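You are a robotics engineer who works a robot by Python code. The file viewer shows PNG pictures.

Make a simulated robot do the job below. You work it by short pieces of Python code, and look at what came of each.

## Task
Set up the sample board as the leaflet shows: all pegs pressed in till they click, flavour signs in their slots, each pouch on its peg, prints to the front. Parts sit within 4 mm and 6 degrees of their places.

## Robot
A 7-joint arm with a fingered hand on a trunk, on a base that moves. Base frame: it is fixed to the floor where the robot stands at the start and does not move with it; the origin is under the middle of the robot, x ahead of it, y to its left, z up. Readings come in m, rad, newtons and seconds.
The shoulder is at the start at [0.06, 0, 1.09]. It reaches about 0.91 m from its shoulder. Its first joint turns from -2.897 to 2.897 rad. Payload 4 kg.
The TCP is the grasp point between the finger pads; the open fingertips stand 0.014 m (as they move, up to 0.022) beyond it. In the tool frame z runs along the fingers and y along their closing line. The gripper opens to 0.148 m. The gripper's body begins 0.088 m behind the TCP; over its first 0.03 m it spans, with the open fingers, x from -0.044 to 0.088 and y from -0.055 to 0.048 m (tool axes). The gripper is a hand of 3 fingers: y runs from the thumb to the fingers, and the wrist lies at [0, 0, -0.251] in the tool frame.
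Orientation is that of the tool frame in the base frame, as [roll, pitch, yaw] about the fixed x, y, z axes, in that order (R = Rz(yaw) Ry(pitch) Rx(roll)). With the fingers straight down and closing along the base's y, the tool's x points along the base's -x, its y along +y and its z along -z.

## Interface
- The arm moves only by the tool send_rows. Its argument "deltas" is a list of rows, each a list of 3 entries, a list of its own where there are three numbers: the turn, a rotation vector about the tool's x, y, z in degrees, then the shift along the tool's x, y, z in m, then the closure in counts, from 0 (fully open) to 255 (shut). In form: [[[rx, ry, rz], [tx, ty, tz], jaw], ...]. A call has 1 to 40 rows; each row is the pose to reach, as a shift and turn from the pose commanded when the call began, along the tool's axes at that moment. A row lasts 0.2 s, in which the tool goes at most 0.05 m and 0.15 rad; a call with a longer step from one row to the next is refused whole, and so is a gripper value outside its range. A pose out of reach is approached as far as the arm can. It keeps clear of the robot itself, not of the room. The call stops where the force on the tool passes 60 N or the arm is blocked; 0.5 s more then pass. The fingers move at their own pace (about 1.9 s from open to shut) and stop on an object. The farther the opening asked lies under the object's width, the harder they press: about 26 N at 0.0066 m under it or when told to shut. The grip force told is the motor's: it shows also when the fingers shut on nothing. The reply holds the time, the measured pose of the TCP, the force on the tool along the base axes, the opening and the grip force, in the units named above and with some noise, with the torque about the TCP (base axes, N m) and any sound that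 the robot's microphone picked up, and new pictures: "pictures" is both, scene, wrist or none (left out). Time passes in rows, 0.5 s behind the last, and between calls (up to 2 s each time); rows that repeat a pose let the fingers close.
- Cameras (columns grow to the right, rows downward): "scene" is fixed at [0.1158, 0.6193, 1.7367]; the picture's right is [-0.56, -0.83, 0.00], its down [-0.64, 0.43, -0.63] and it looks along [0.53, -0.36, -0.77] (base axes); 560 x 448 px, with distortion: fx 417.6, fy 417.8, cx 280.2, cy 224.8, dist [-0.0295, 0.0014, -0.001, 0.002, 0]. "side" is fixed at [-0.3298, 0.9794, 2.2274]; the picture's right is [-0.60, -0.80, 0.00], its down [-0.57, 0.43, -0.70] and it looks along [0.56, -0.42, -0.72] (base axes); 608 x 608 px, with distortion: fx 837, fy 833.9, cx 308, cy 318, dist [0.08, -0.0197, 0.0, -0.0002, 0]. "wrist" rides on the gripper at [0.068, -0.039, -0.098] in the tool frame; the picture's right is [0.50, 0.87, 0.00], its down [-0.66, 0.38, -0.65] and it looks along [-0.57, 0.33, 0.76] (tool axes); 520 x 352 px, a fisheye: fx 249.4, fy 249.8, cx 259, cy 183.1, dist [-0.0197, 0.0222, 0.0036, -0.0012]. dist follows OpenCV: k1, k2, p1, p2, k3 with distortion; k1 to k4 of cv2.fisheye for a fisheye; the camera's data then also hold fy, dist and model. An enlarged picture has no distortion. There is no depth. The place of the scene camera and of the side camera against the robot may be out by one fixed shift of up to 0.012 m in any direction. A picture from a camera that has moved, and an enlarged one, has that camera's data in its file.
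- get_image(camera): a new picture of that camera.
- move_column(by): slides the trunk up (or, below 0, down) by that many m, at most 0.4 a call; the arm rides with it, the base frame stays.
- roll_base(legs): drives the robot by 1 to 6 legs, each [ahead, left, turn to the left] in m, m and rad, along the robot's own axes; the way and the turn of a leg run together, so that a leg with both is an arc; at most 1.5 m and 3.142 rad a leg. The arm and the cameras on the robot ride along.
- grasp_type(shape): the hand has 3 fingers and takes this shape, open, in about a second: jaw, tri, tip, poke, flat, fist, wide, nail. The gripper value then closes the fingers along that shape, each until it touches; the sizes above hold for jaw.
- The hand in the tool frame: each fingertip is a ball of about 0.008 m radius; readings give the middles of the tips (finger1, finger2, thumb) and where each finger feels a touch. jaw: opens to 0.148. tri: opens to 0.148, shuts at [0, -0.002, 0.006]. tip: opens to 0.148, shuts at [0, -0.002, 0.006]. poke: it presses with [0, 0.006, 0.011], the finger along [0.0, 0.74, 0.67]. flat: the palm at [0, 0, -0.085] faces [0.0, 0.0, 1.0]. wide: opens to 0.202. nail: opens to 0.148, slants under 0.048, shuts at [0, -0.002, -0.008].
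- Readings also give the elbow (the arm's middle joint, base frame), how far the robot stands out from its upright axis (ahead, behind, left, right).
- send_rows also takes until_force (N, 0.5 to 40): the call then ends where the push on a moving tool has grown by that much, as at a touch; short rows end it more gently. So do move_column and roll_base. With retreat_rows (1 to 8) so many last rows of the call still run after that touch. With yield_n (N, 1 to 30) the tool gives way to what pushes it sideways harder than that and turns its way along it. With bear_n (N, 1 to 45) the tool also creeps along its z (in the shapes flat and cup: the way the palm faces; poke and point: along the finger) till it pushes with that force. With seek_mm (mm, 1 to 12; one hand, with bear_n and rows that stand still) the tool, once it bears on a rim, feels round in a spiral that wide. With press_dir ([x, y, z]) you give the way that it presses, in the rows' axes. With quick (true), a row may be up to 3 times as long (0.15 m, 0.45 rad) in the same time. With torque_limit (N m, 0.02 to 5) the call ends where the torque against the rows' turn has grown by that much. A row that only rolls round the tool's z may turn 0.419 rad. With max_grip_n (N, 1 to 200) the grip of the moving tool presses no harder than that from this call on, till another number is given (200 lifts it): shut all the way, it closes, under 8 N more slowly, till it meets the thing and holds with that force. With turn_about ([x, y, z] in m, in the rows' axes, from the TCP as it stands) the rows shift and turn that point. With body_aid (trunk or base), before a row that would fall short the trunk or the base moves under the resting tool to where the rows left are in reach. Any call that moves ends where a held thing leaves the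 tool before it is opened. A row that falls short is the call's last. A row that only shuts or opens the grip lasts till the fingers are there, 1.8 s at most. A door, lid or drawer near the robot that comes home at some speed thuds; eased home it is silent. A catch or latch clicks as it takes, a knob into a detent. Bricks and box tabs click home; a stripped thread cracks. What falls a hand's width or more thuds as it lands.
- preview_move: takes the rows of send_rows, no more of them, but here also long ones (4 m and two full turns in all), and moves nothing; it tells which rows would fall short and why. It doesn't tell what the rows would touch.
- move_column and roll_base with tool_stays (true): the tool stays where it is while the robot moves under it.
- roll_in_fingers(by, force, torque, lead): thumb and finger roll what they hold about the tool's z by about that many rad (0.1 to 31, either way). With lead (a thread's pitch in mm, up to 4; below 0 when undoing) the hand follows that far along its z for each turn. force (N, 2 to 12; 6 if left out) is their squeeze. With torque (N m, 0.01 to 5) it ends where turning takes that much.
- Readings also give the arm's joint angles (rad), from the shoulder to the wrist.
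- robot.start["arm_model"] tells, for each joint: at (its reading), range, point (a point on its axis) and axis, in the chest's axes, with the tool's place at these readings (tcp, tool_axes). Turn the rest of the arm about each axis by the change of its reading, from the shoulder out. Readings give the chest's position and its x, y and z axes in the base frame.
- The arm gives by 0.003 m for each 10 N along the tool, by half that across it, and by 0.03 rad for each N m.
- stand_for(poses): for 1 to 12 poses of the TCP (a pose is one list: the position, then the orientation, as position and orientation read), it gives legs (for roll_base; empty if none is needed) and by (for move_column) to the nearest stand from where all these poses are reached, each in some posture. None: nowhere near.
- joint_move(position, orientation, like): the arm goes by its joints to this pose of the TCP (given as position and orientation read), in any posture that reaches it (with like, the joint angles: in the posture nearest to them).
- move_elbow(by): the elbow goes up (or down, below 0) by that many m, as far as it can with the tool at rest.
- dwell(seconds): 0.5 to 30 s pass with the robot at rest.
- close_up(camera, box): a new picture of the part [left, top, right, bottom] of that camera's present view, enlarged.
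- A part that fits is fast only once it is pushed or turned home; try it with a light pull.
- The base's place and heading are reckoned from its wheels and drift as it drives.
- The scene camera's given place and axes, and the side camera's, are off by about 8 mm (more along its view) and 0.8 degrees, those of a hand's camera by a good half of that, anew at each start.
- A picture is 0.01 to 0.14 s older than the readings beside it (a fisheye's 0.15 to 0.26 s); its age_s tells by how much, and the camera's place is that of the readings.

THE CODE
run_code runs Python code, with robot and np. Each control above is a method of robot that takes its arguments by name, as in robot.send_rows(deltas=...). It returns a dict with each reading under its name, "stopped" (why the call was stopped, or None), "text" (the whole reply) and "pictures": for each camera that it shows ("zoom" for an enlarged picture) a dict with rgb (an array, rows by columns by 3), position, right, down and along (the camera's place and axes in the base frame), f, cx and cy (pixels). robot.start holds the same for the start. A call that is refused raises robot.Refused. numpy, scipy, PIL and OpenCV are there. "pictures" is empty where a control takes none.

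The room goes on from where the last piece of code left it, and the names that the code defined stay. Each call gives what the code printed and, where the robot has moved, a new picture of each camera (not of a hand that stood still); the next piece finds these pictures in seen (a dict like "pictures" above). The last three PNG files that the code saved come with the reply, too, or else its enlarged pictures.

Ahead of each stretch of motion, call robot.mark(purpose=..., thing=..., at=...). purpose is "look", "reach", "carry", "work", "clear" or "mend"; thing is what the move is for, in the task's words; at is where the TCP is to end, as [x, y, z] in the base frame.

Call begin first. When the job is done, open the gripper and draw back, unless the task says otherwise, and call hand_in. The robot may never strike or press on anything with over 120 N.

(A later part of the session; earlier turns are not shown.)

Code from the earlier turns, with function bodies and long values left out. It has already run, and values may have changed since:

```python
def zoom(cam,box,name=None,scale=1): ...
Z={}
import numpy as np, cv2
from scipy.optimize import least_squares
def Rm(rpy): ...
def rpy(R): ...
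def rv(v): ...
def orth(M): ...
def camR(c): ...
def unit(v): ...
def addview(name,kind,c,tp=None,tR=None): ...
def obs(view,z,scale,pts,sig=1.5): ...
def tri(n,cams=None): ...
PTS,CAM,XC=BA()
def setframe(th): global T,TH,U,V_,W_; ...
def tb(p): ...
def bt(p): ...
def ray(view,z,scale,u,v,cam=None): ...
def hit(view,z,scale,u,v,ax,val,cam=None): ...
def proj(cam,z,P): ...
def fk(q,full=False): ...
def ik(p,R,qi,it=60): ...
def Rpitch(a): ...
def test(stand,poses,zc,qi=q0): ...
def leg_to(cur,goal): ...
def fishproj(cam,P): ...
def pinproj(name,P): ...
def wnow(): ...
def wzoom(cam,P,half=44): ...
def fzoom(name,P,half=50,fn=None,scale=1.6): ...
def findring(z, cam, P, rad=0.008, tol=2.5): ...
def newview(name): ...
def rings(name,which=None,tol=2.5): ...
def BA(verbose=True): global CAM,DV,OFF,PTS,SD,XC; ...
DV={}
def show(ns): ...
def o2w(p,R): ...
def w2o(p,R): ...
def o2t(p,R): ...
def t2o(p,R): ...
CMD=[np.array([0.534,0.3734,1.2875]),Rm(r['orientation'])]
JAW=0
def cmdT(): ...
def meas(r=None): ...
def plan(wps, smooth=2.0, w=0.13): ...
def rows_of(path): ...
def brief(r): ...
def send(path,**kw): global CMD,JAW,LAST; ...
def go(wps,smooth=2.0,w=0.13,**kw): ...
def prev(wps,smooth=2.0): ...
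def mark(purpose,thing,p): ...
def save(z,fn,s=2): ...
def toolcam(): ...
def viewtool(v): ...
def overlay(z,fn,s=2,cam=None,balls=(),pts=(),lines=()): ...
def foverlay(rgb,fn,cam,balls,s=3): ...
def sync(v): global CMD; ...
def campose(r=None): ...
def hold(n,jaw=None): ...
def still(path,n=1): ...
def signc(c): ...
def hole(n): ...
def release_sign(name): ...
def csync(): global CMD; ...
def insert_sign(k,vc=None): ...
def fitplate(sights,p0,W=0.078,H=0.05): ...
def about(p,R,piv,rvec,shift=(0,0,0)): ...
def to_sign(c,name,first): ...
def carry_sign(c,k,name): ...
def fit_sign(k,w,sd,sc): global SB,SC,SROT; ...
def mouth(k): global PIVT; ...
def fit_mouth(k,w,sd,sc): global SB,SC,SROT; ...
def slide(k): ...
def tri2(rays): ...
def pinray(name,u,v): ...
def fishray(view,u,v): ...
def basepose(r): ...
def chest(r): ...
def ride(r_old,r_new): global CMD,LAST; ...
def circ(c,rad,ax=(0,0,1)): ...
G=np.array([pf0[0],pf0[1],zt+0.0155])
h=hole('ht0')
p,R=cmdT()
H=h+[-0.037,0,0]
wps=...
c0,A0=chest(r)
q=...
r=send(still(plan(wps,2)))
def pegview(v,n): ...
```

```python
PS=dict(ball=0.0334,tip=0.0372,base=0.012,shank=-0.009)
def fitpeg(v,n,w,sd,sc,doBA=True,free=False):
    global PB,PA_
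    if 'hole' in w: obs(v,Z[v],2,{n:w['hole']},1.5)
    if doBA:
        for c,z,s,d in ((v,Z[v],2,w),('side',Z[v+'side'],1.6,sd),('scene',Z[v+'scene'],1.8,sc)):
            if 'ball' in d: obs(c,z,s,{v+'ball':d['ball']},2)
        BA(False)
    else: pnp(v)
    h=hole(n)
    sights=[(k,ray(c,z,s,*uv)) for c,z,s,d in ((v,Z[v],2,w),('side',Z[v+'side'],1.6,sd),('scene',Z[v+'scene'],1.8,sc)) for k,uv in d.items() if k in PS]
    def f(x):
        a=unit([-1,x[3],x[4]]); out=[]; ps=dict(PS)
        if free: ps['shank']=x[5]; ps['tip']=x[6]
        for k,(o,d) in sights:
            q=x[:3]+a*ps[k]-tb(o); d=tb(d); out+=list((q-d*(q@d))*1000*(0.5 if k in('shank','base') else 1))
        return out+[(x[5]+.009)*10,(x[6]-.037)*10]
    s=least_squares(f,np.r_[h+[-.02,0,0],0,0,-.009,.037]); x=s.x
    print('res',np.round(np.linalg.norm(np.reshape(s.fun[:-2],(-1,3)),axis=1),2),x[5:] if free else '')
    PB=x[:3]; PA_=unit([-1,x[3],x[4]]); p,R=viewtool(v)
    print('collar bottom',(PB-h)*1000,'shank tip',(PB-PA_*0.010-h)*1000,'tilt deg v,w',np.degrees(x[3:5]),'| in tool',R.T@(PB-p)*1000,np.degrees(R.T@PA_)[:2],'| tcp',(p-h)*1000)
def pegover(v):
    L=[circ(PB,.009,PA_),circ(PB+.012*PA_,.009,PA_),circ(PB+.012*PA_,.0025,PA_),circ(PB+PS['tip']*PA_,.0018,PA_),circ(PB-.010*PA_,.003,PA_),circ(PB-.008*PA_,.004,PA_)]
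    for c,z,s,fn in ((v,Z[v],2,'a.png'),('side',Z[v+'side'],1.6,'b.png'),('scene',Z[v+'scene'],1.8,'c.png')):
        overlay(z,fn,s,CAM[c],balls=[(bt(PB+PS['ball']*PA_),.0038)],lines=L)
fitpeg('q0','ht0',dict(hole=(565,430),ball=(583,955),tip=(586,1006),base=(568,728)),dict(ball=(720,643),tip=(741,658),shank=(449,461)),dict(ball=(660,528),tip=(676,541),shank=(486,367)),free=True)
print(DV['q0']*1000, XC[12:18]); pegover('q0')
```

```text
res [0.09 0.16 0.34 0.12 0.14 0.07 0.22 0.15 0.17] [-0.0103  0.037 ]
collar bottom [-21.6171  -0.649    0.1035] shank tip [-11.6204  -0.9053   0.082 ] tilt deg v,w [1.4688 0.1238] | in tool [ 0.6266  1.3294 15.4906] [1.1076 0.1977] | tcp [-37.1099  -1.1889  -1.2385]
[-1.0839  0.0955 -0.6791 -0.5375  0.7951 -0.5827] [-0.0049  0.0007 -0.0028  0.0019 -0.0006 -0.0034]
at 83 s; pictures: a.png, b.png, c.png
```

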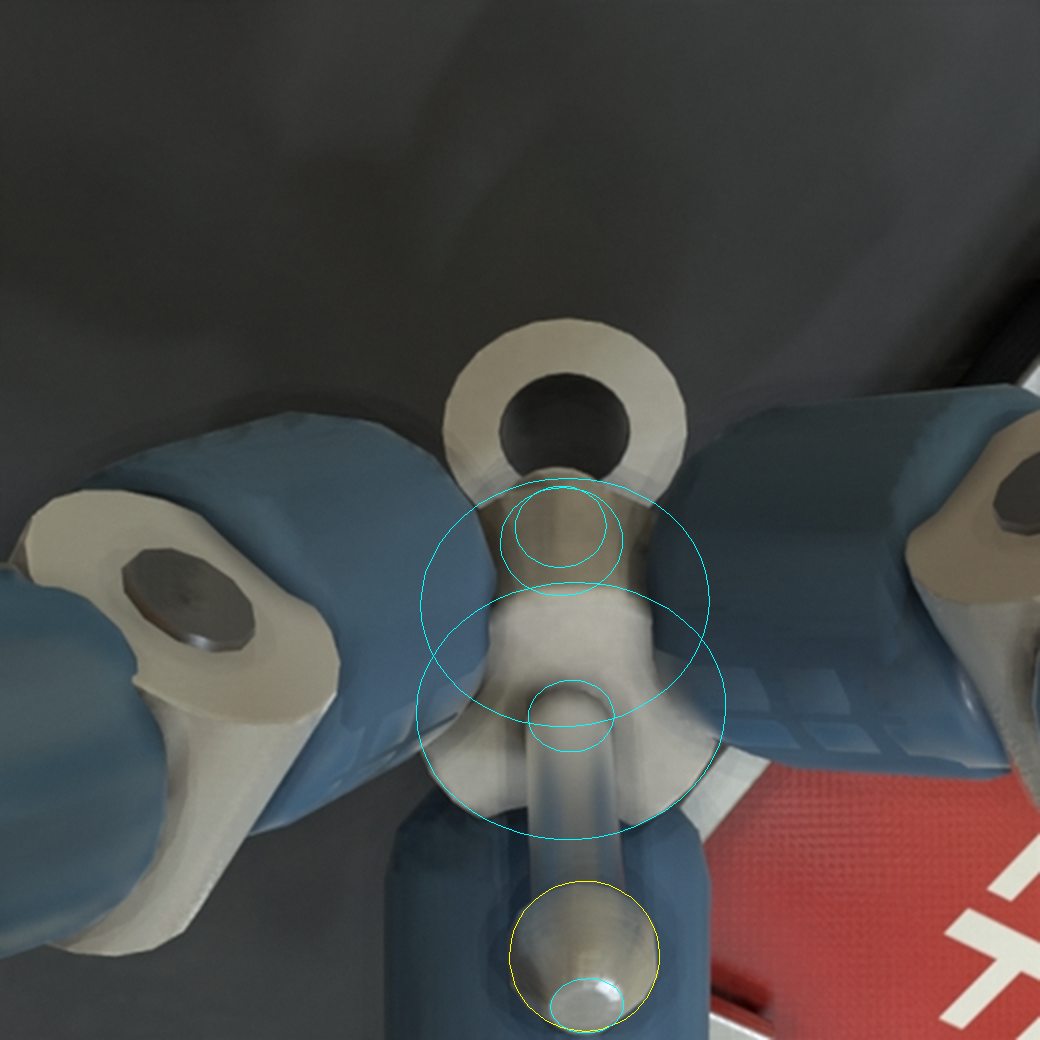

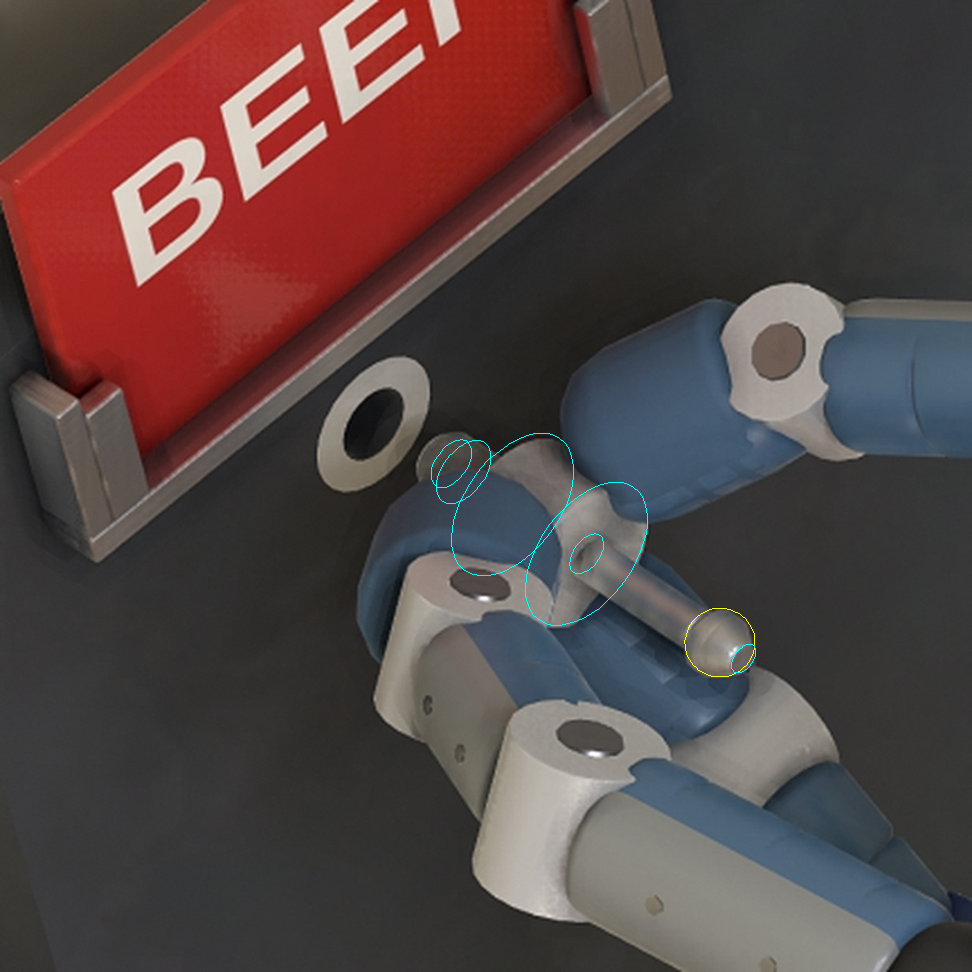

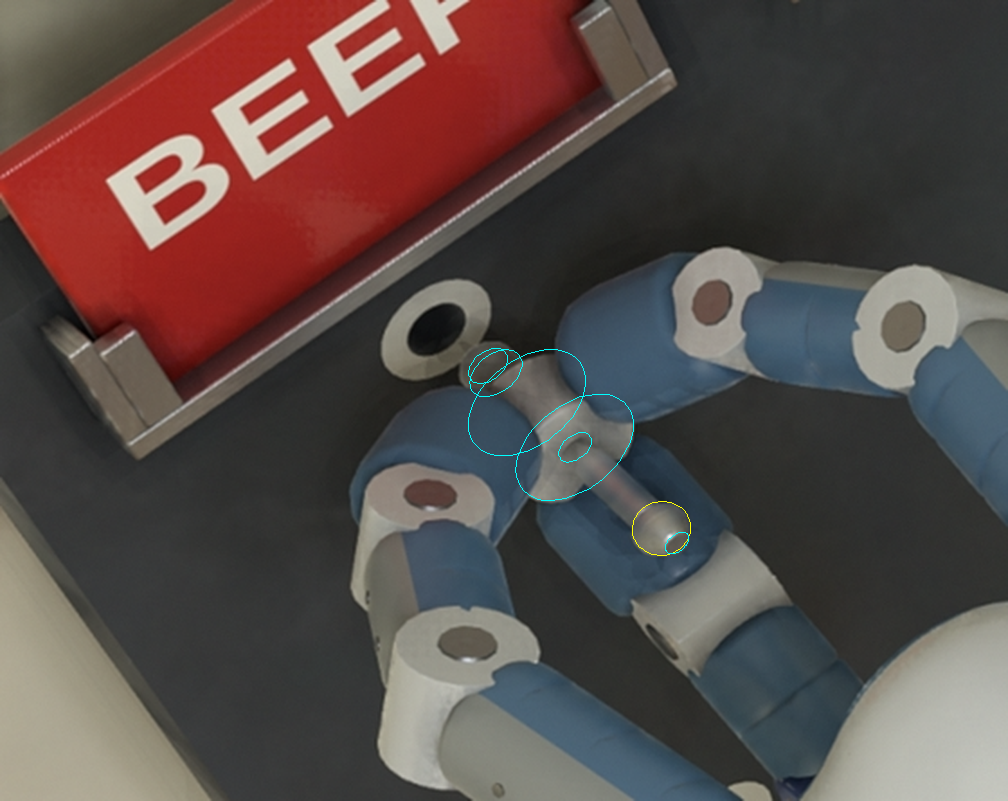

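```python
def peg_align(v,n):
    sync(v); p,R=cmdT(); h=hole(n)
    rvec=np.cross(PA_,[-1,0,0])
    return lambda d: about(p,R,PB,rvec,h+[-d,0,0]-PB)
at=peg_align('q0','ht0'); h=hole('ht0')
mark('work','peg',at(0)[0])
r=send(plan([(*at(0.015),None,0.003),(*at(0.008),None,0.003),(*at(-0.002),None,0.003)],1,w=0.02),until_force=8)
print(campose()[0]-h, at(0)[0]-h)
pegview('q1','ht0')
```

```text
sync [-0.1 -0.6  0.1] [-7.9 -1.1 -6.1]
t 85.4 stop stopped in row 9: the force on the tool changed by as much as was asked; the commanded pose now lies on the row's line, as far along as the tool got | tcp [0.8373 0.4219 1.0992] err mm [0. 0. 0.] rot mrad [ 3.9 -2.4  4.8] | F [-2.4 -0.7 -1.4] w 0.0145 gf 25.2
    fingertips: [[0.0125, 0.0089, 0.0051], [-0.0113, 0.0072, 0.0044], [0.0, -0.0116, 0.0039]]
    touch: [[0.0078, 0.0064, 0.0056], [-0.0069, 0.0052, 0.0051], [0.0003, -0.0066, 0.0045]]
    joint angles: [-1.107, 1.328, -1.3, 1.304, 0.571, -0.251, 0.67]
    joints allow a turn about the tool's z of: [5.236, -6.109]
    trunk travel left (down, up): [-0.51, 0.08]
    stopped in row 9: the force on the tool changed by as much as was asked; the commanded pose now lies on the row's line, as far along as the tool got
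[-0.0174 -0.0015 -0.0008] [-0.0155 -0.0009 -0.0014]
[('ht1', array([ 3.3, -2.9]), 1.11), ('hb0', array([5.3, 2.9]), 1.09), ('hb1', array([ 6.5, -0.1]), 1.11), ('hb2', array([ 4.4, -1.2]), 1.12), ('hb3', array([ 3.1, -1.1]), 1.13)]
[-0.0174 -0.0015 -0.0008]
at 85 s; pictures: scene, wrist, side, a.png, b.png, c.png
```

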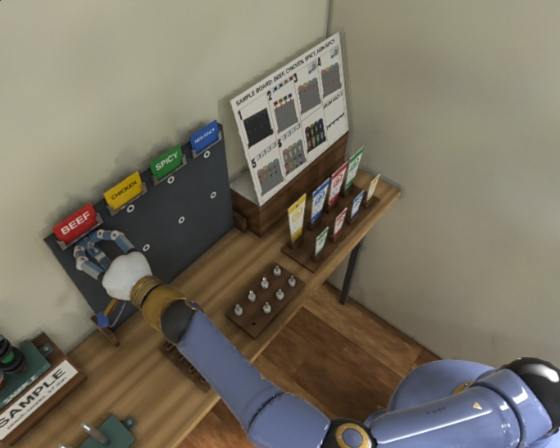

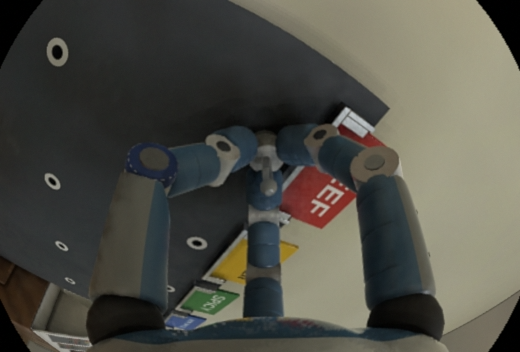

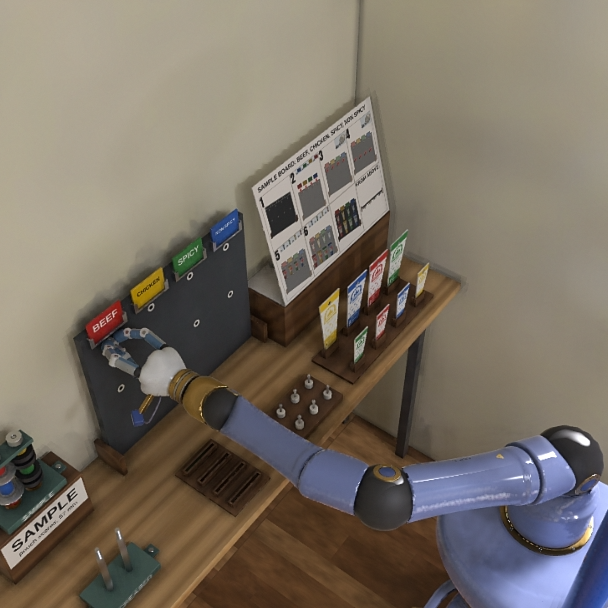

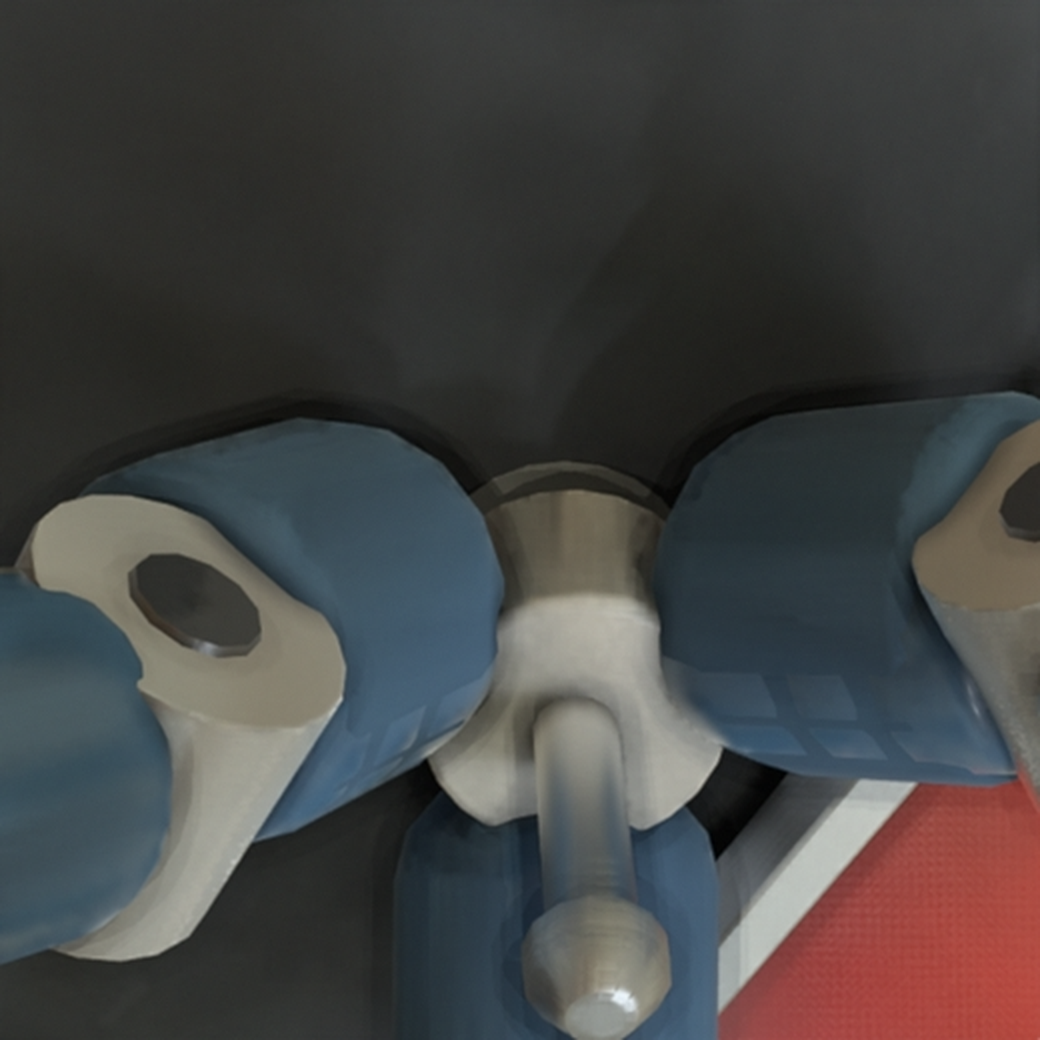

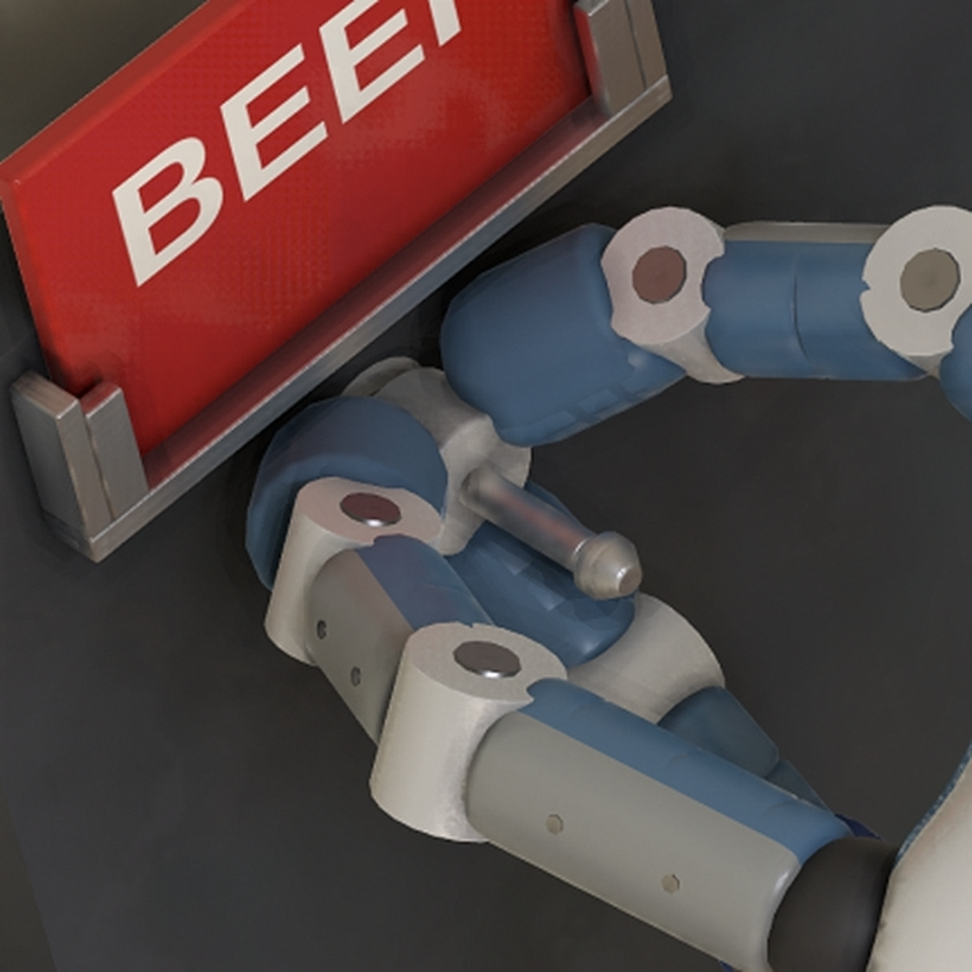

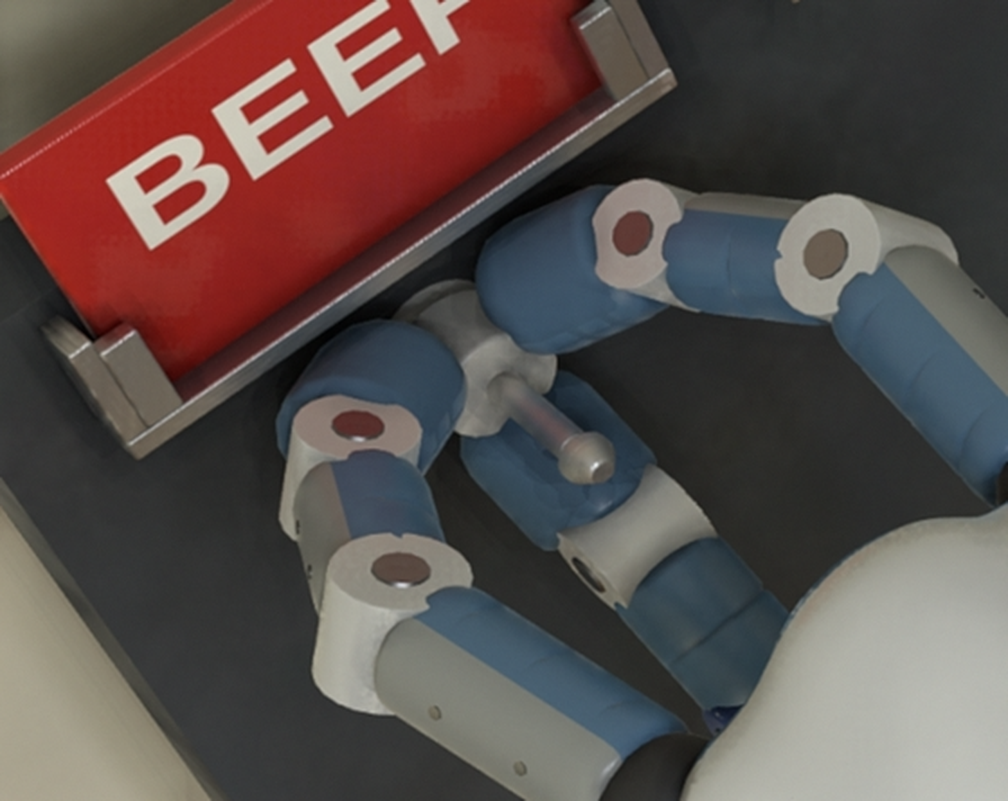

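```python
def rel(steps,jaw=None):
    p,R=CMD; return [(p+T@np.asarray(s,float),R,JAW if jaw is None else jaw) for s in steps]
r=send(rel([[0.0015*k,0,0] for k in range(1,9)]),until_force=22)
print(r.keys())
pegview('q2','ht0')
```

```text
t 87.5 stop None | tcp [0.8429 0.422  1.0991] err mm [-6.4  0.1 -0.1] rot mrad [ 3.9 -2.4  2.8] | F [-17.6  -1.4  -2.5] w 0.0146 gf 25.5
    fingertips: [[0.0125, 0.0089, 0.0051], [-0.0097, 0.0069, 0.0052], [0.0, -0.0116, 0.0039]]
    touch: [[0.0077, 0.0061, 0.0055], [-0.0069, 0.0057, 0.0061], [0.0001, -0.0081, 0.0049]]
    joint angles: [-1.086, 1.339, -1.304, 1.269, 0.583, -0.234, 0.667]
    joints allow a turn about the tool's z of: [5.236, -6.283]
    trunk travel left (down, up): [-0.51, 0.08]
    heard: snap
dict_keys(['stopped', 'text', 't', 'position', 'orientation', 'ft_force', 'wrist_torque', 'grip_width', 'finger_force', 'shape', 'fingertips', 'touch', 'joint angles', 'elbow', "joints allow a turn about the tool's z of", 'trunk travel left (down, up)', 'robot x, y, heading', 'stands out', 'chest position', 'chest axes', 'heard', 'pictures'])
[('ht1', array([10.2, -6.9]), 1.12), ('hb0', array([ 4. , -2.9]), 1.13), ('hb1', array([ 6.5, -3.3]), 1.13), ('hb2', array([ 5.2, -2.7]), 1.13), ('hb3', array([ 4.3, -2.4]), 1.13)]
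[-0.0131  0.0003 -0.0002]
at 87 s; pictures: scene, wrist, side, a.png, b.png, c.png
```

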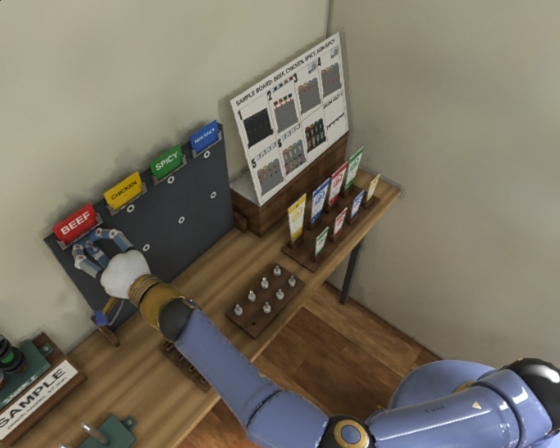

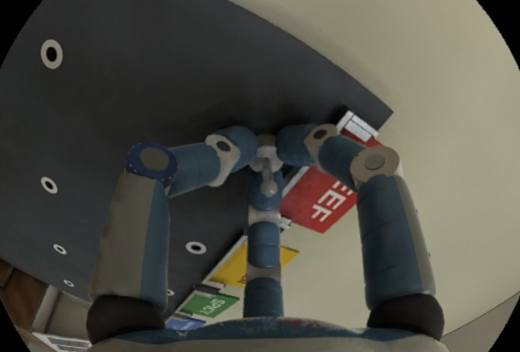

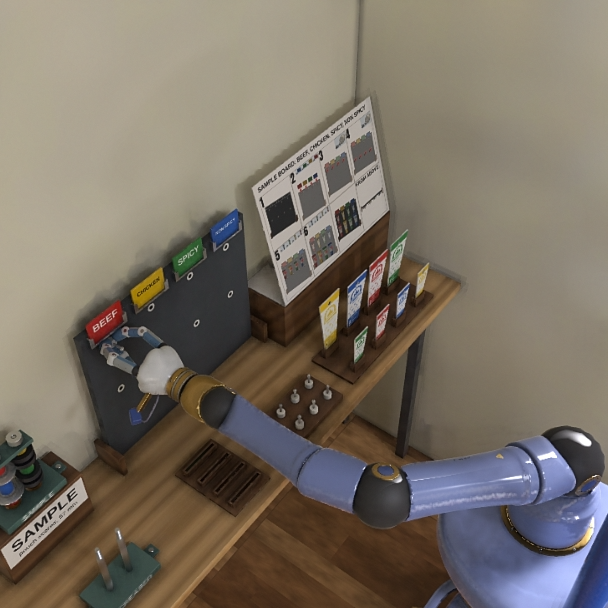

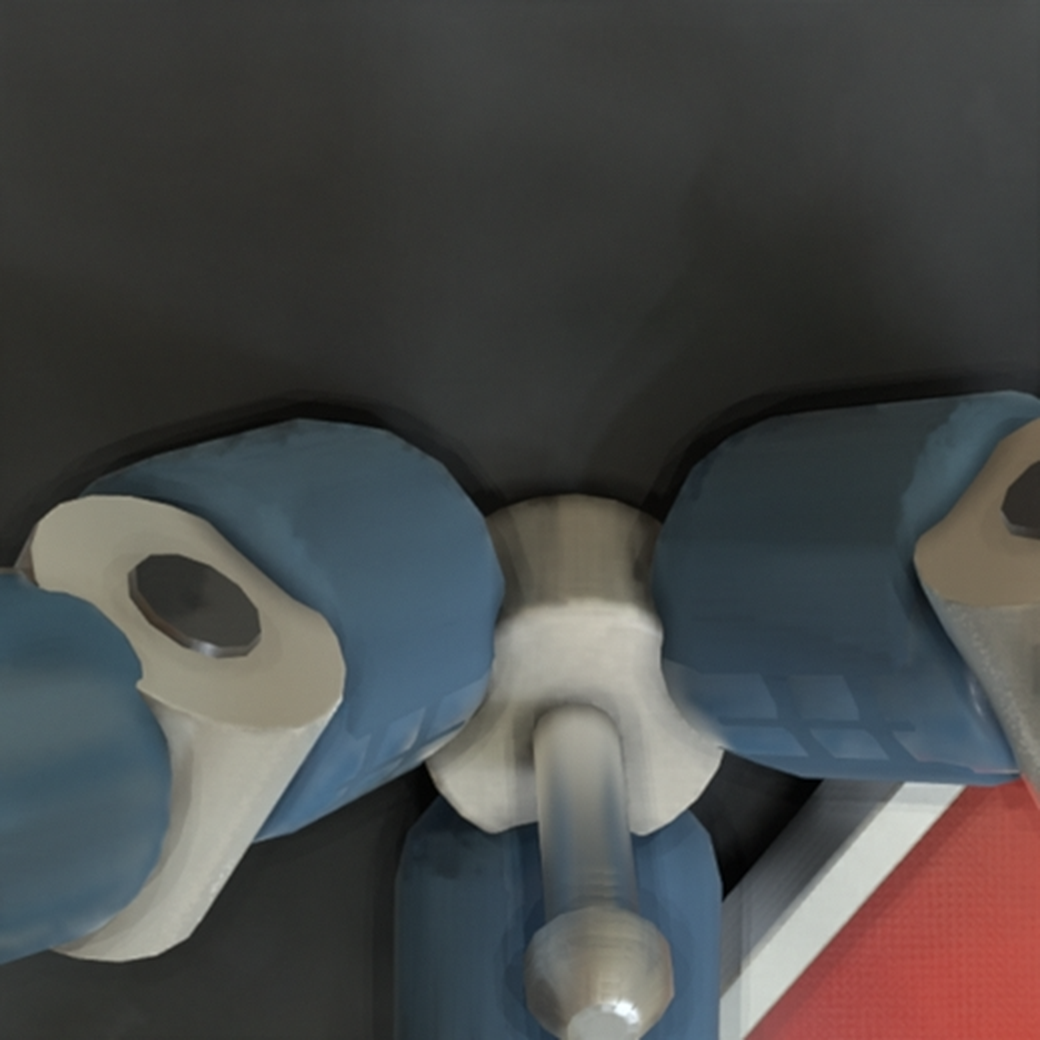

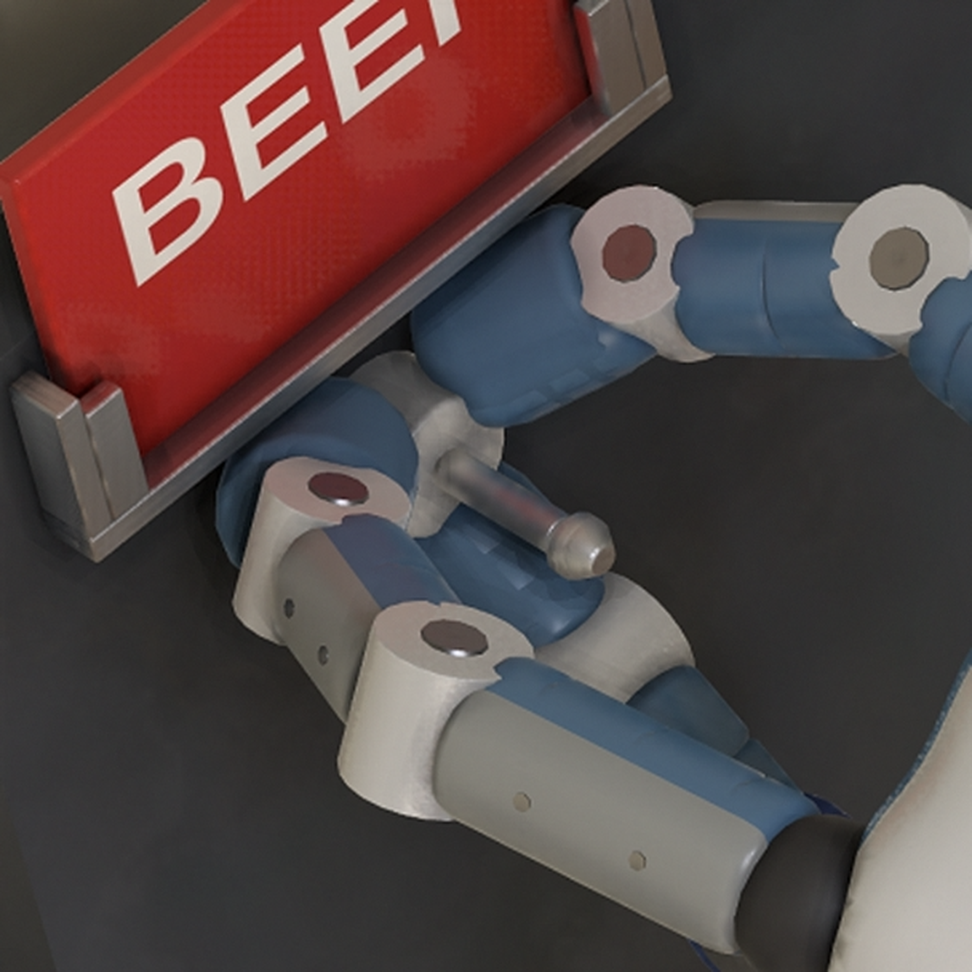

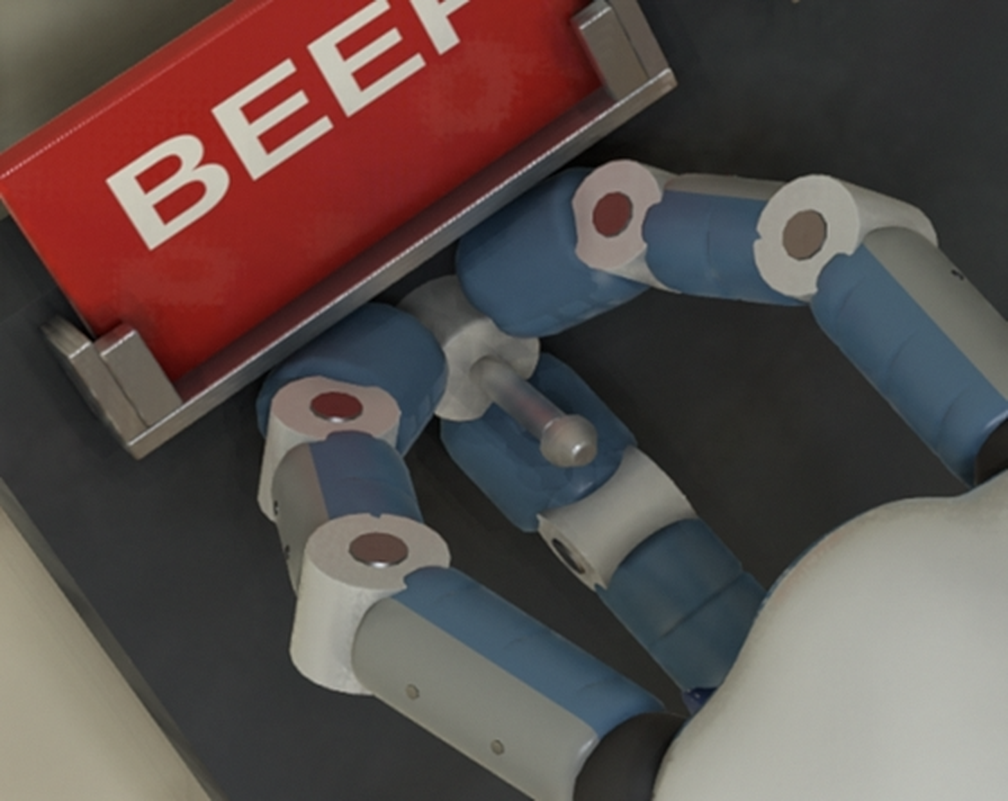

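```python
r=send(rel([[-0.003,0,0],[-0.006,0,0],[-0.0072,0,0],[-0.0072,0,0]]))
print(campose()[0]-h)
```

```text
t 88.4 stop None | tcp [0.8424 0.422  1.0991] err mm [ 0.3  0.1 -0.1] rot mrad [ 3.9 -2.4  4.8] | F [-1.9  0.7 -0.4] w 0.0144 gf 24.7
    fingertips: [[0.0125, 0.0089, 0.0051], [-0.0107, 0.0064, 0.0044], [0.0003, -0.012, 0.0043]]
    touch: [[0.0076, 0.0062, 0.0047], [-0.007, 0.0051, 0.005], [0.0007, -0.008, 0.0049]]
    joint angles: [-1.093, 1.33, -1.299, 1.283, 0.574, -0.244, 0.665]
    joints allow a turn about the tool's z of: [5.236, -4.887]
    trunk travel left (down, up): [-0.51, 0.08]
[-0.0136  0.0002 -0.0001]
at 88 s; pictures: scene, wrist, side
```

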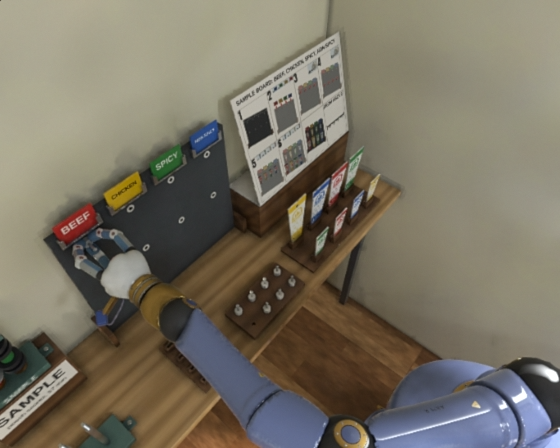

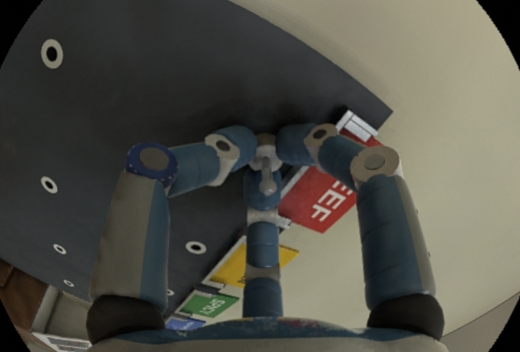

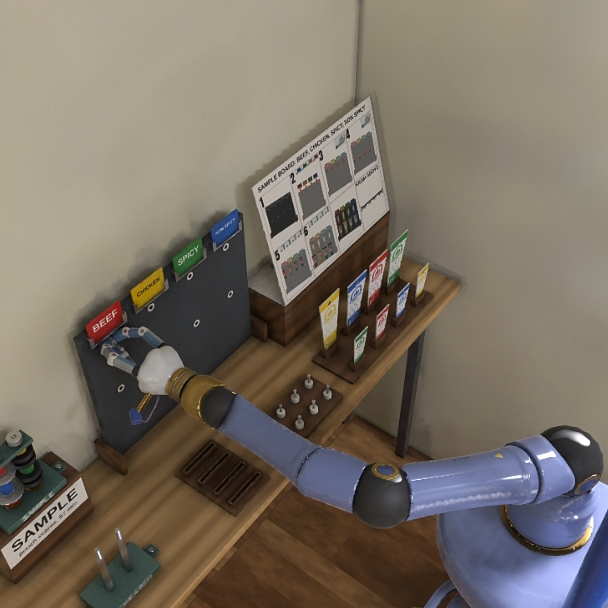

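```python
r=send(rel([[-0.0025,0,0],[-0.0025,0,0]]))
print(campose()[0]-h)
```

```text
t 88.9 stop None | tcp [0.8423 0.4221 1.0985] err mm [ 2.8  0.2 -0.7] rot mrad [ 2.9 -2.4  4.8] | F [3.8 1.3 1.3] w 0.0142 gf 24.6
    fingertips: [[0.0125, 0.0089, 0.0051], [-0.0107, 0.0064, 0.0044], [0.0003, -0.012, 0.0043]]
    touch: [[0.0082, 0.0057, 0.0052], [-0.007, 0.0043, 0.0049], [-0.0006, -0.0074, 0.0048]]
    joint angles: [-1.096, 1.328, -1.299, 1.288, 0.574, -0.248, 0.665]
    joints allow a turn about the tool's z of: [5.236, -4.887]
    trunk travel left (down, up): [-0.51, 0.08]
[-0.0138 -0.0003  0.0006]
at 89 s; pictures: scene, wrist, side
```

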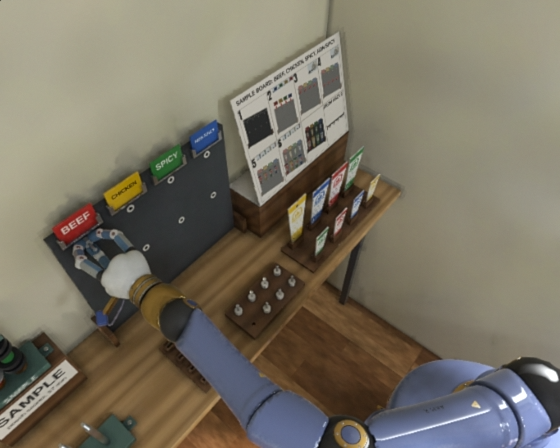

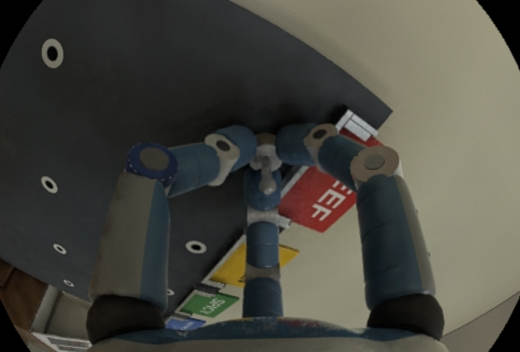

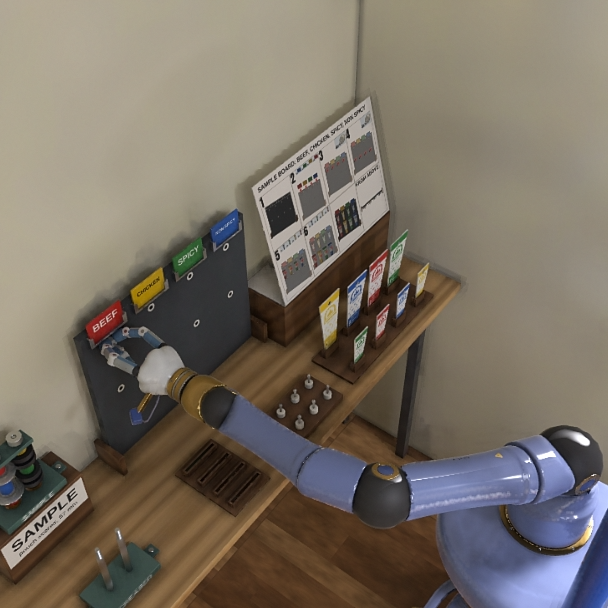

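```python
def next_peg(pn,v):
    p,R=cmdT(); q=tb(PTS[pn])
    mark('clear','peg',p+[-0.045,0,0])
    send(hold(1,219))
    mark('reach','peg',[q[0],q[1],tb(PTS['ptFL'])[2]+0.016])
    wps=[(p+[-0.010,0,0],None,None,0.008),(p+[-0.055,0,0],None,208,0.022),(q+[0.01,0,0.085],Rpitch(0),None,0.044),(q+[0,0,0.035],None,None,0.025),(q+[0,0,0.027],None,None,0.007)]
    path=still(plan(wps,2)); t=robot.preview_move(deltas=rows_of(path))['text']
    if 'every row is in reach' not in t: print(t); return
    r=send(path)
    cam=newview(v)
    Z[v]=zoom('wrist',[175,60,355,240]); overlay(Z[v],'a.png',2,cam,pts=[PTS[n] for n in PTS if n[:2] in('pf','pb')]+[bt(np.r_[tb(PTS[n])[:2],tb(PTS['ptFL'])[2]]) for n in PTS if n[:2] in('pf','pb')])
    return r
r=next_peg('pf1','p4')
z=fzoom('side',bt(h+[-0.02,0,0]),25,'b.png'); zc=fzoom('scene',bt(h+[-0.02,0,0]),25,'c.png',1.8)
```

```text
t 90.8 stop None | tcp [0.8418 0.4219 1.099 ] err mm [ 2.2  0.  -0.2] rot mrad [ 3.9 -2.4  4.8] | F [ 0.1 -0.   0.4] w 0.0207 gf 0.1
    mean force: [0.53, 0.63, -0.66]
    fingertips: [[0.0148, 0.0103, 0.0048], [-0.0123, 0.0073, 0.0052], [-0.0005, -0.0161, 0.0057]]
    joint angles: [-1.096, 1.328, -1.299, 1.288, 0.574, -0.244, 0.665]
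    joints allow a turn about the tool's z of: [5.236, -4.887]
    trunk travel left (down, up): [-0.51, 0.08]
t 95.2 stop None | tcp [0.6021 0.1921 0.8529] err mm [ 1.3  1.2 -1.3] rot mrad [ 1.  -3.6  0.1] | F [ 0.2  0.2 -0.9] w 0.0271 gf 0.1
    fingertips: [[0.0196, 0.0109, 0.0068], [-0.0182, 0.0093, 0.0061], [-0.0002, -0.0209, 0.0062]]
    joint angles: [-0.159, 0.749, -0.103, 1.574, 0.098, 0.82, 0.016]
    joints allow a turn about the tool's z of: [3.665, -3.84]
    trunk travel left (down, up): [-0.51, 0.08]
at 95 s; pictures: scene, wrist, side, a.png, b.png, c.png
```

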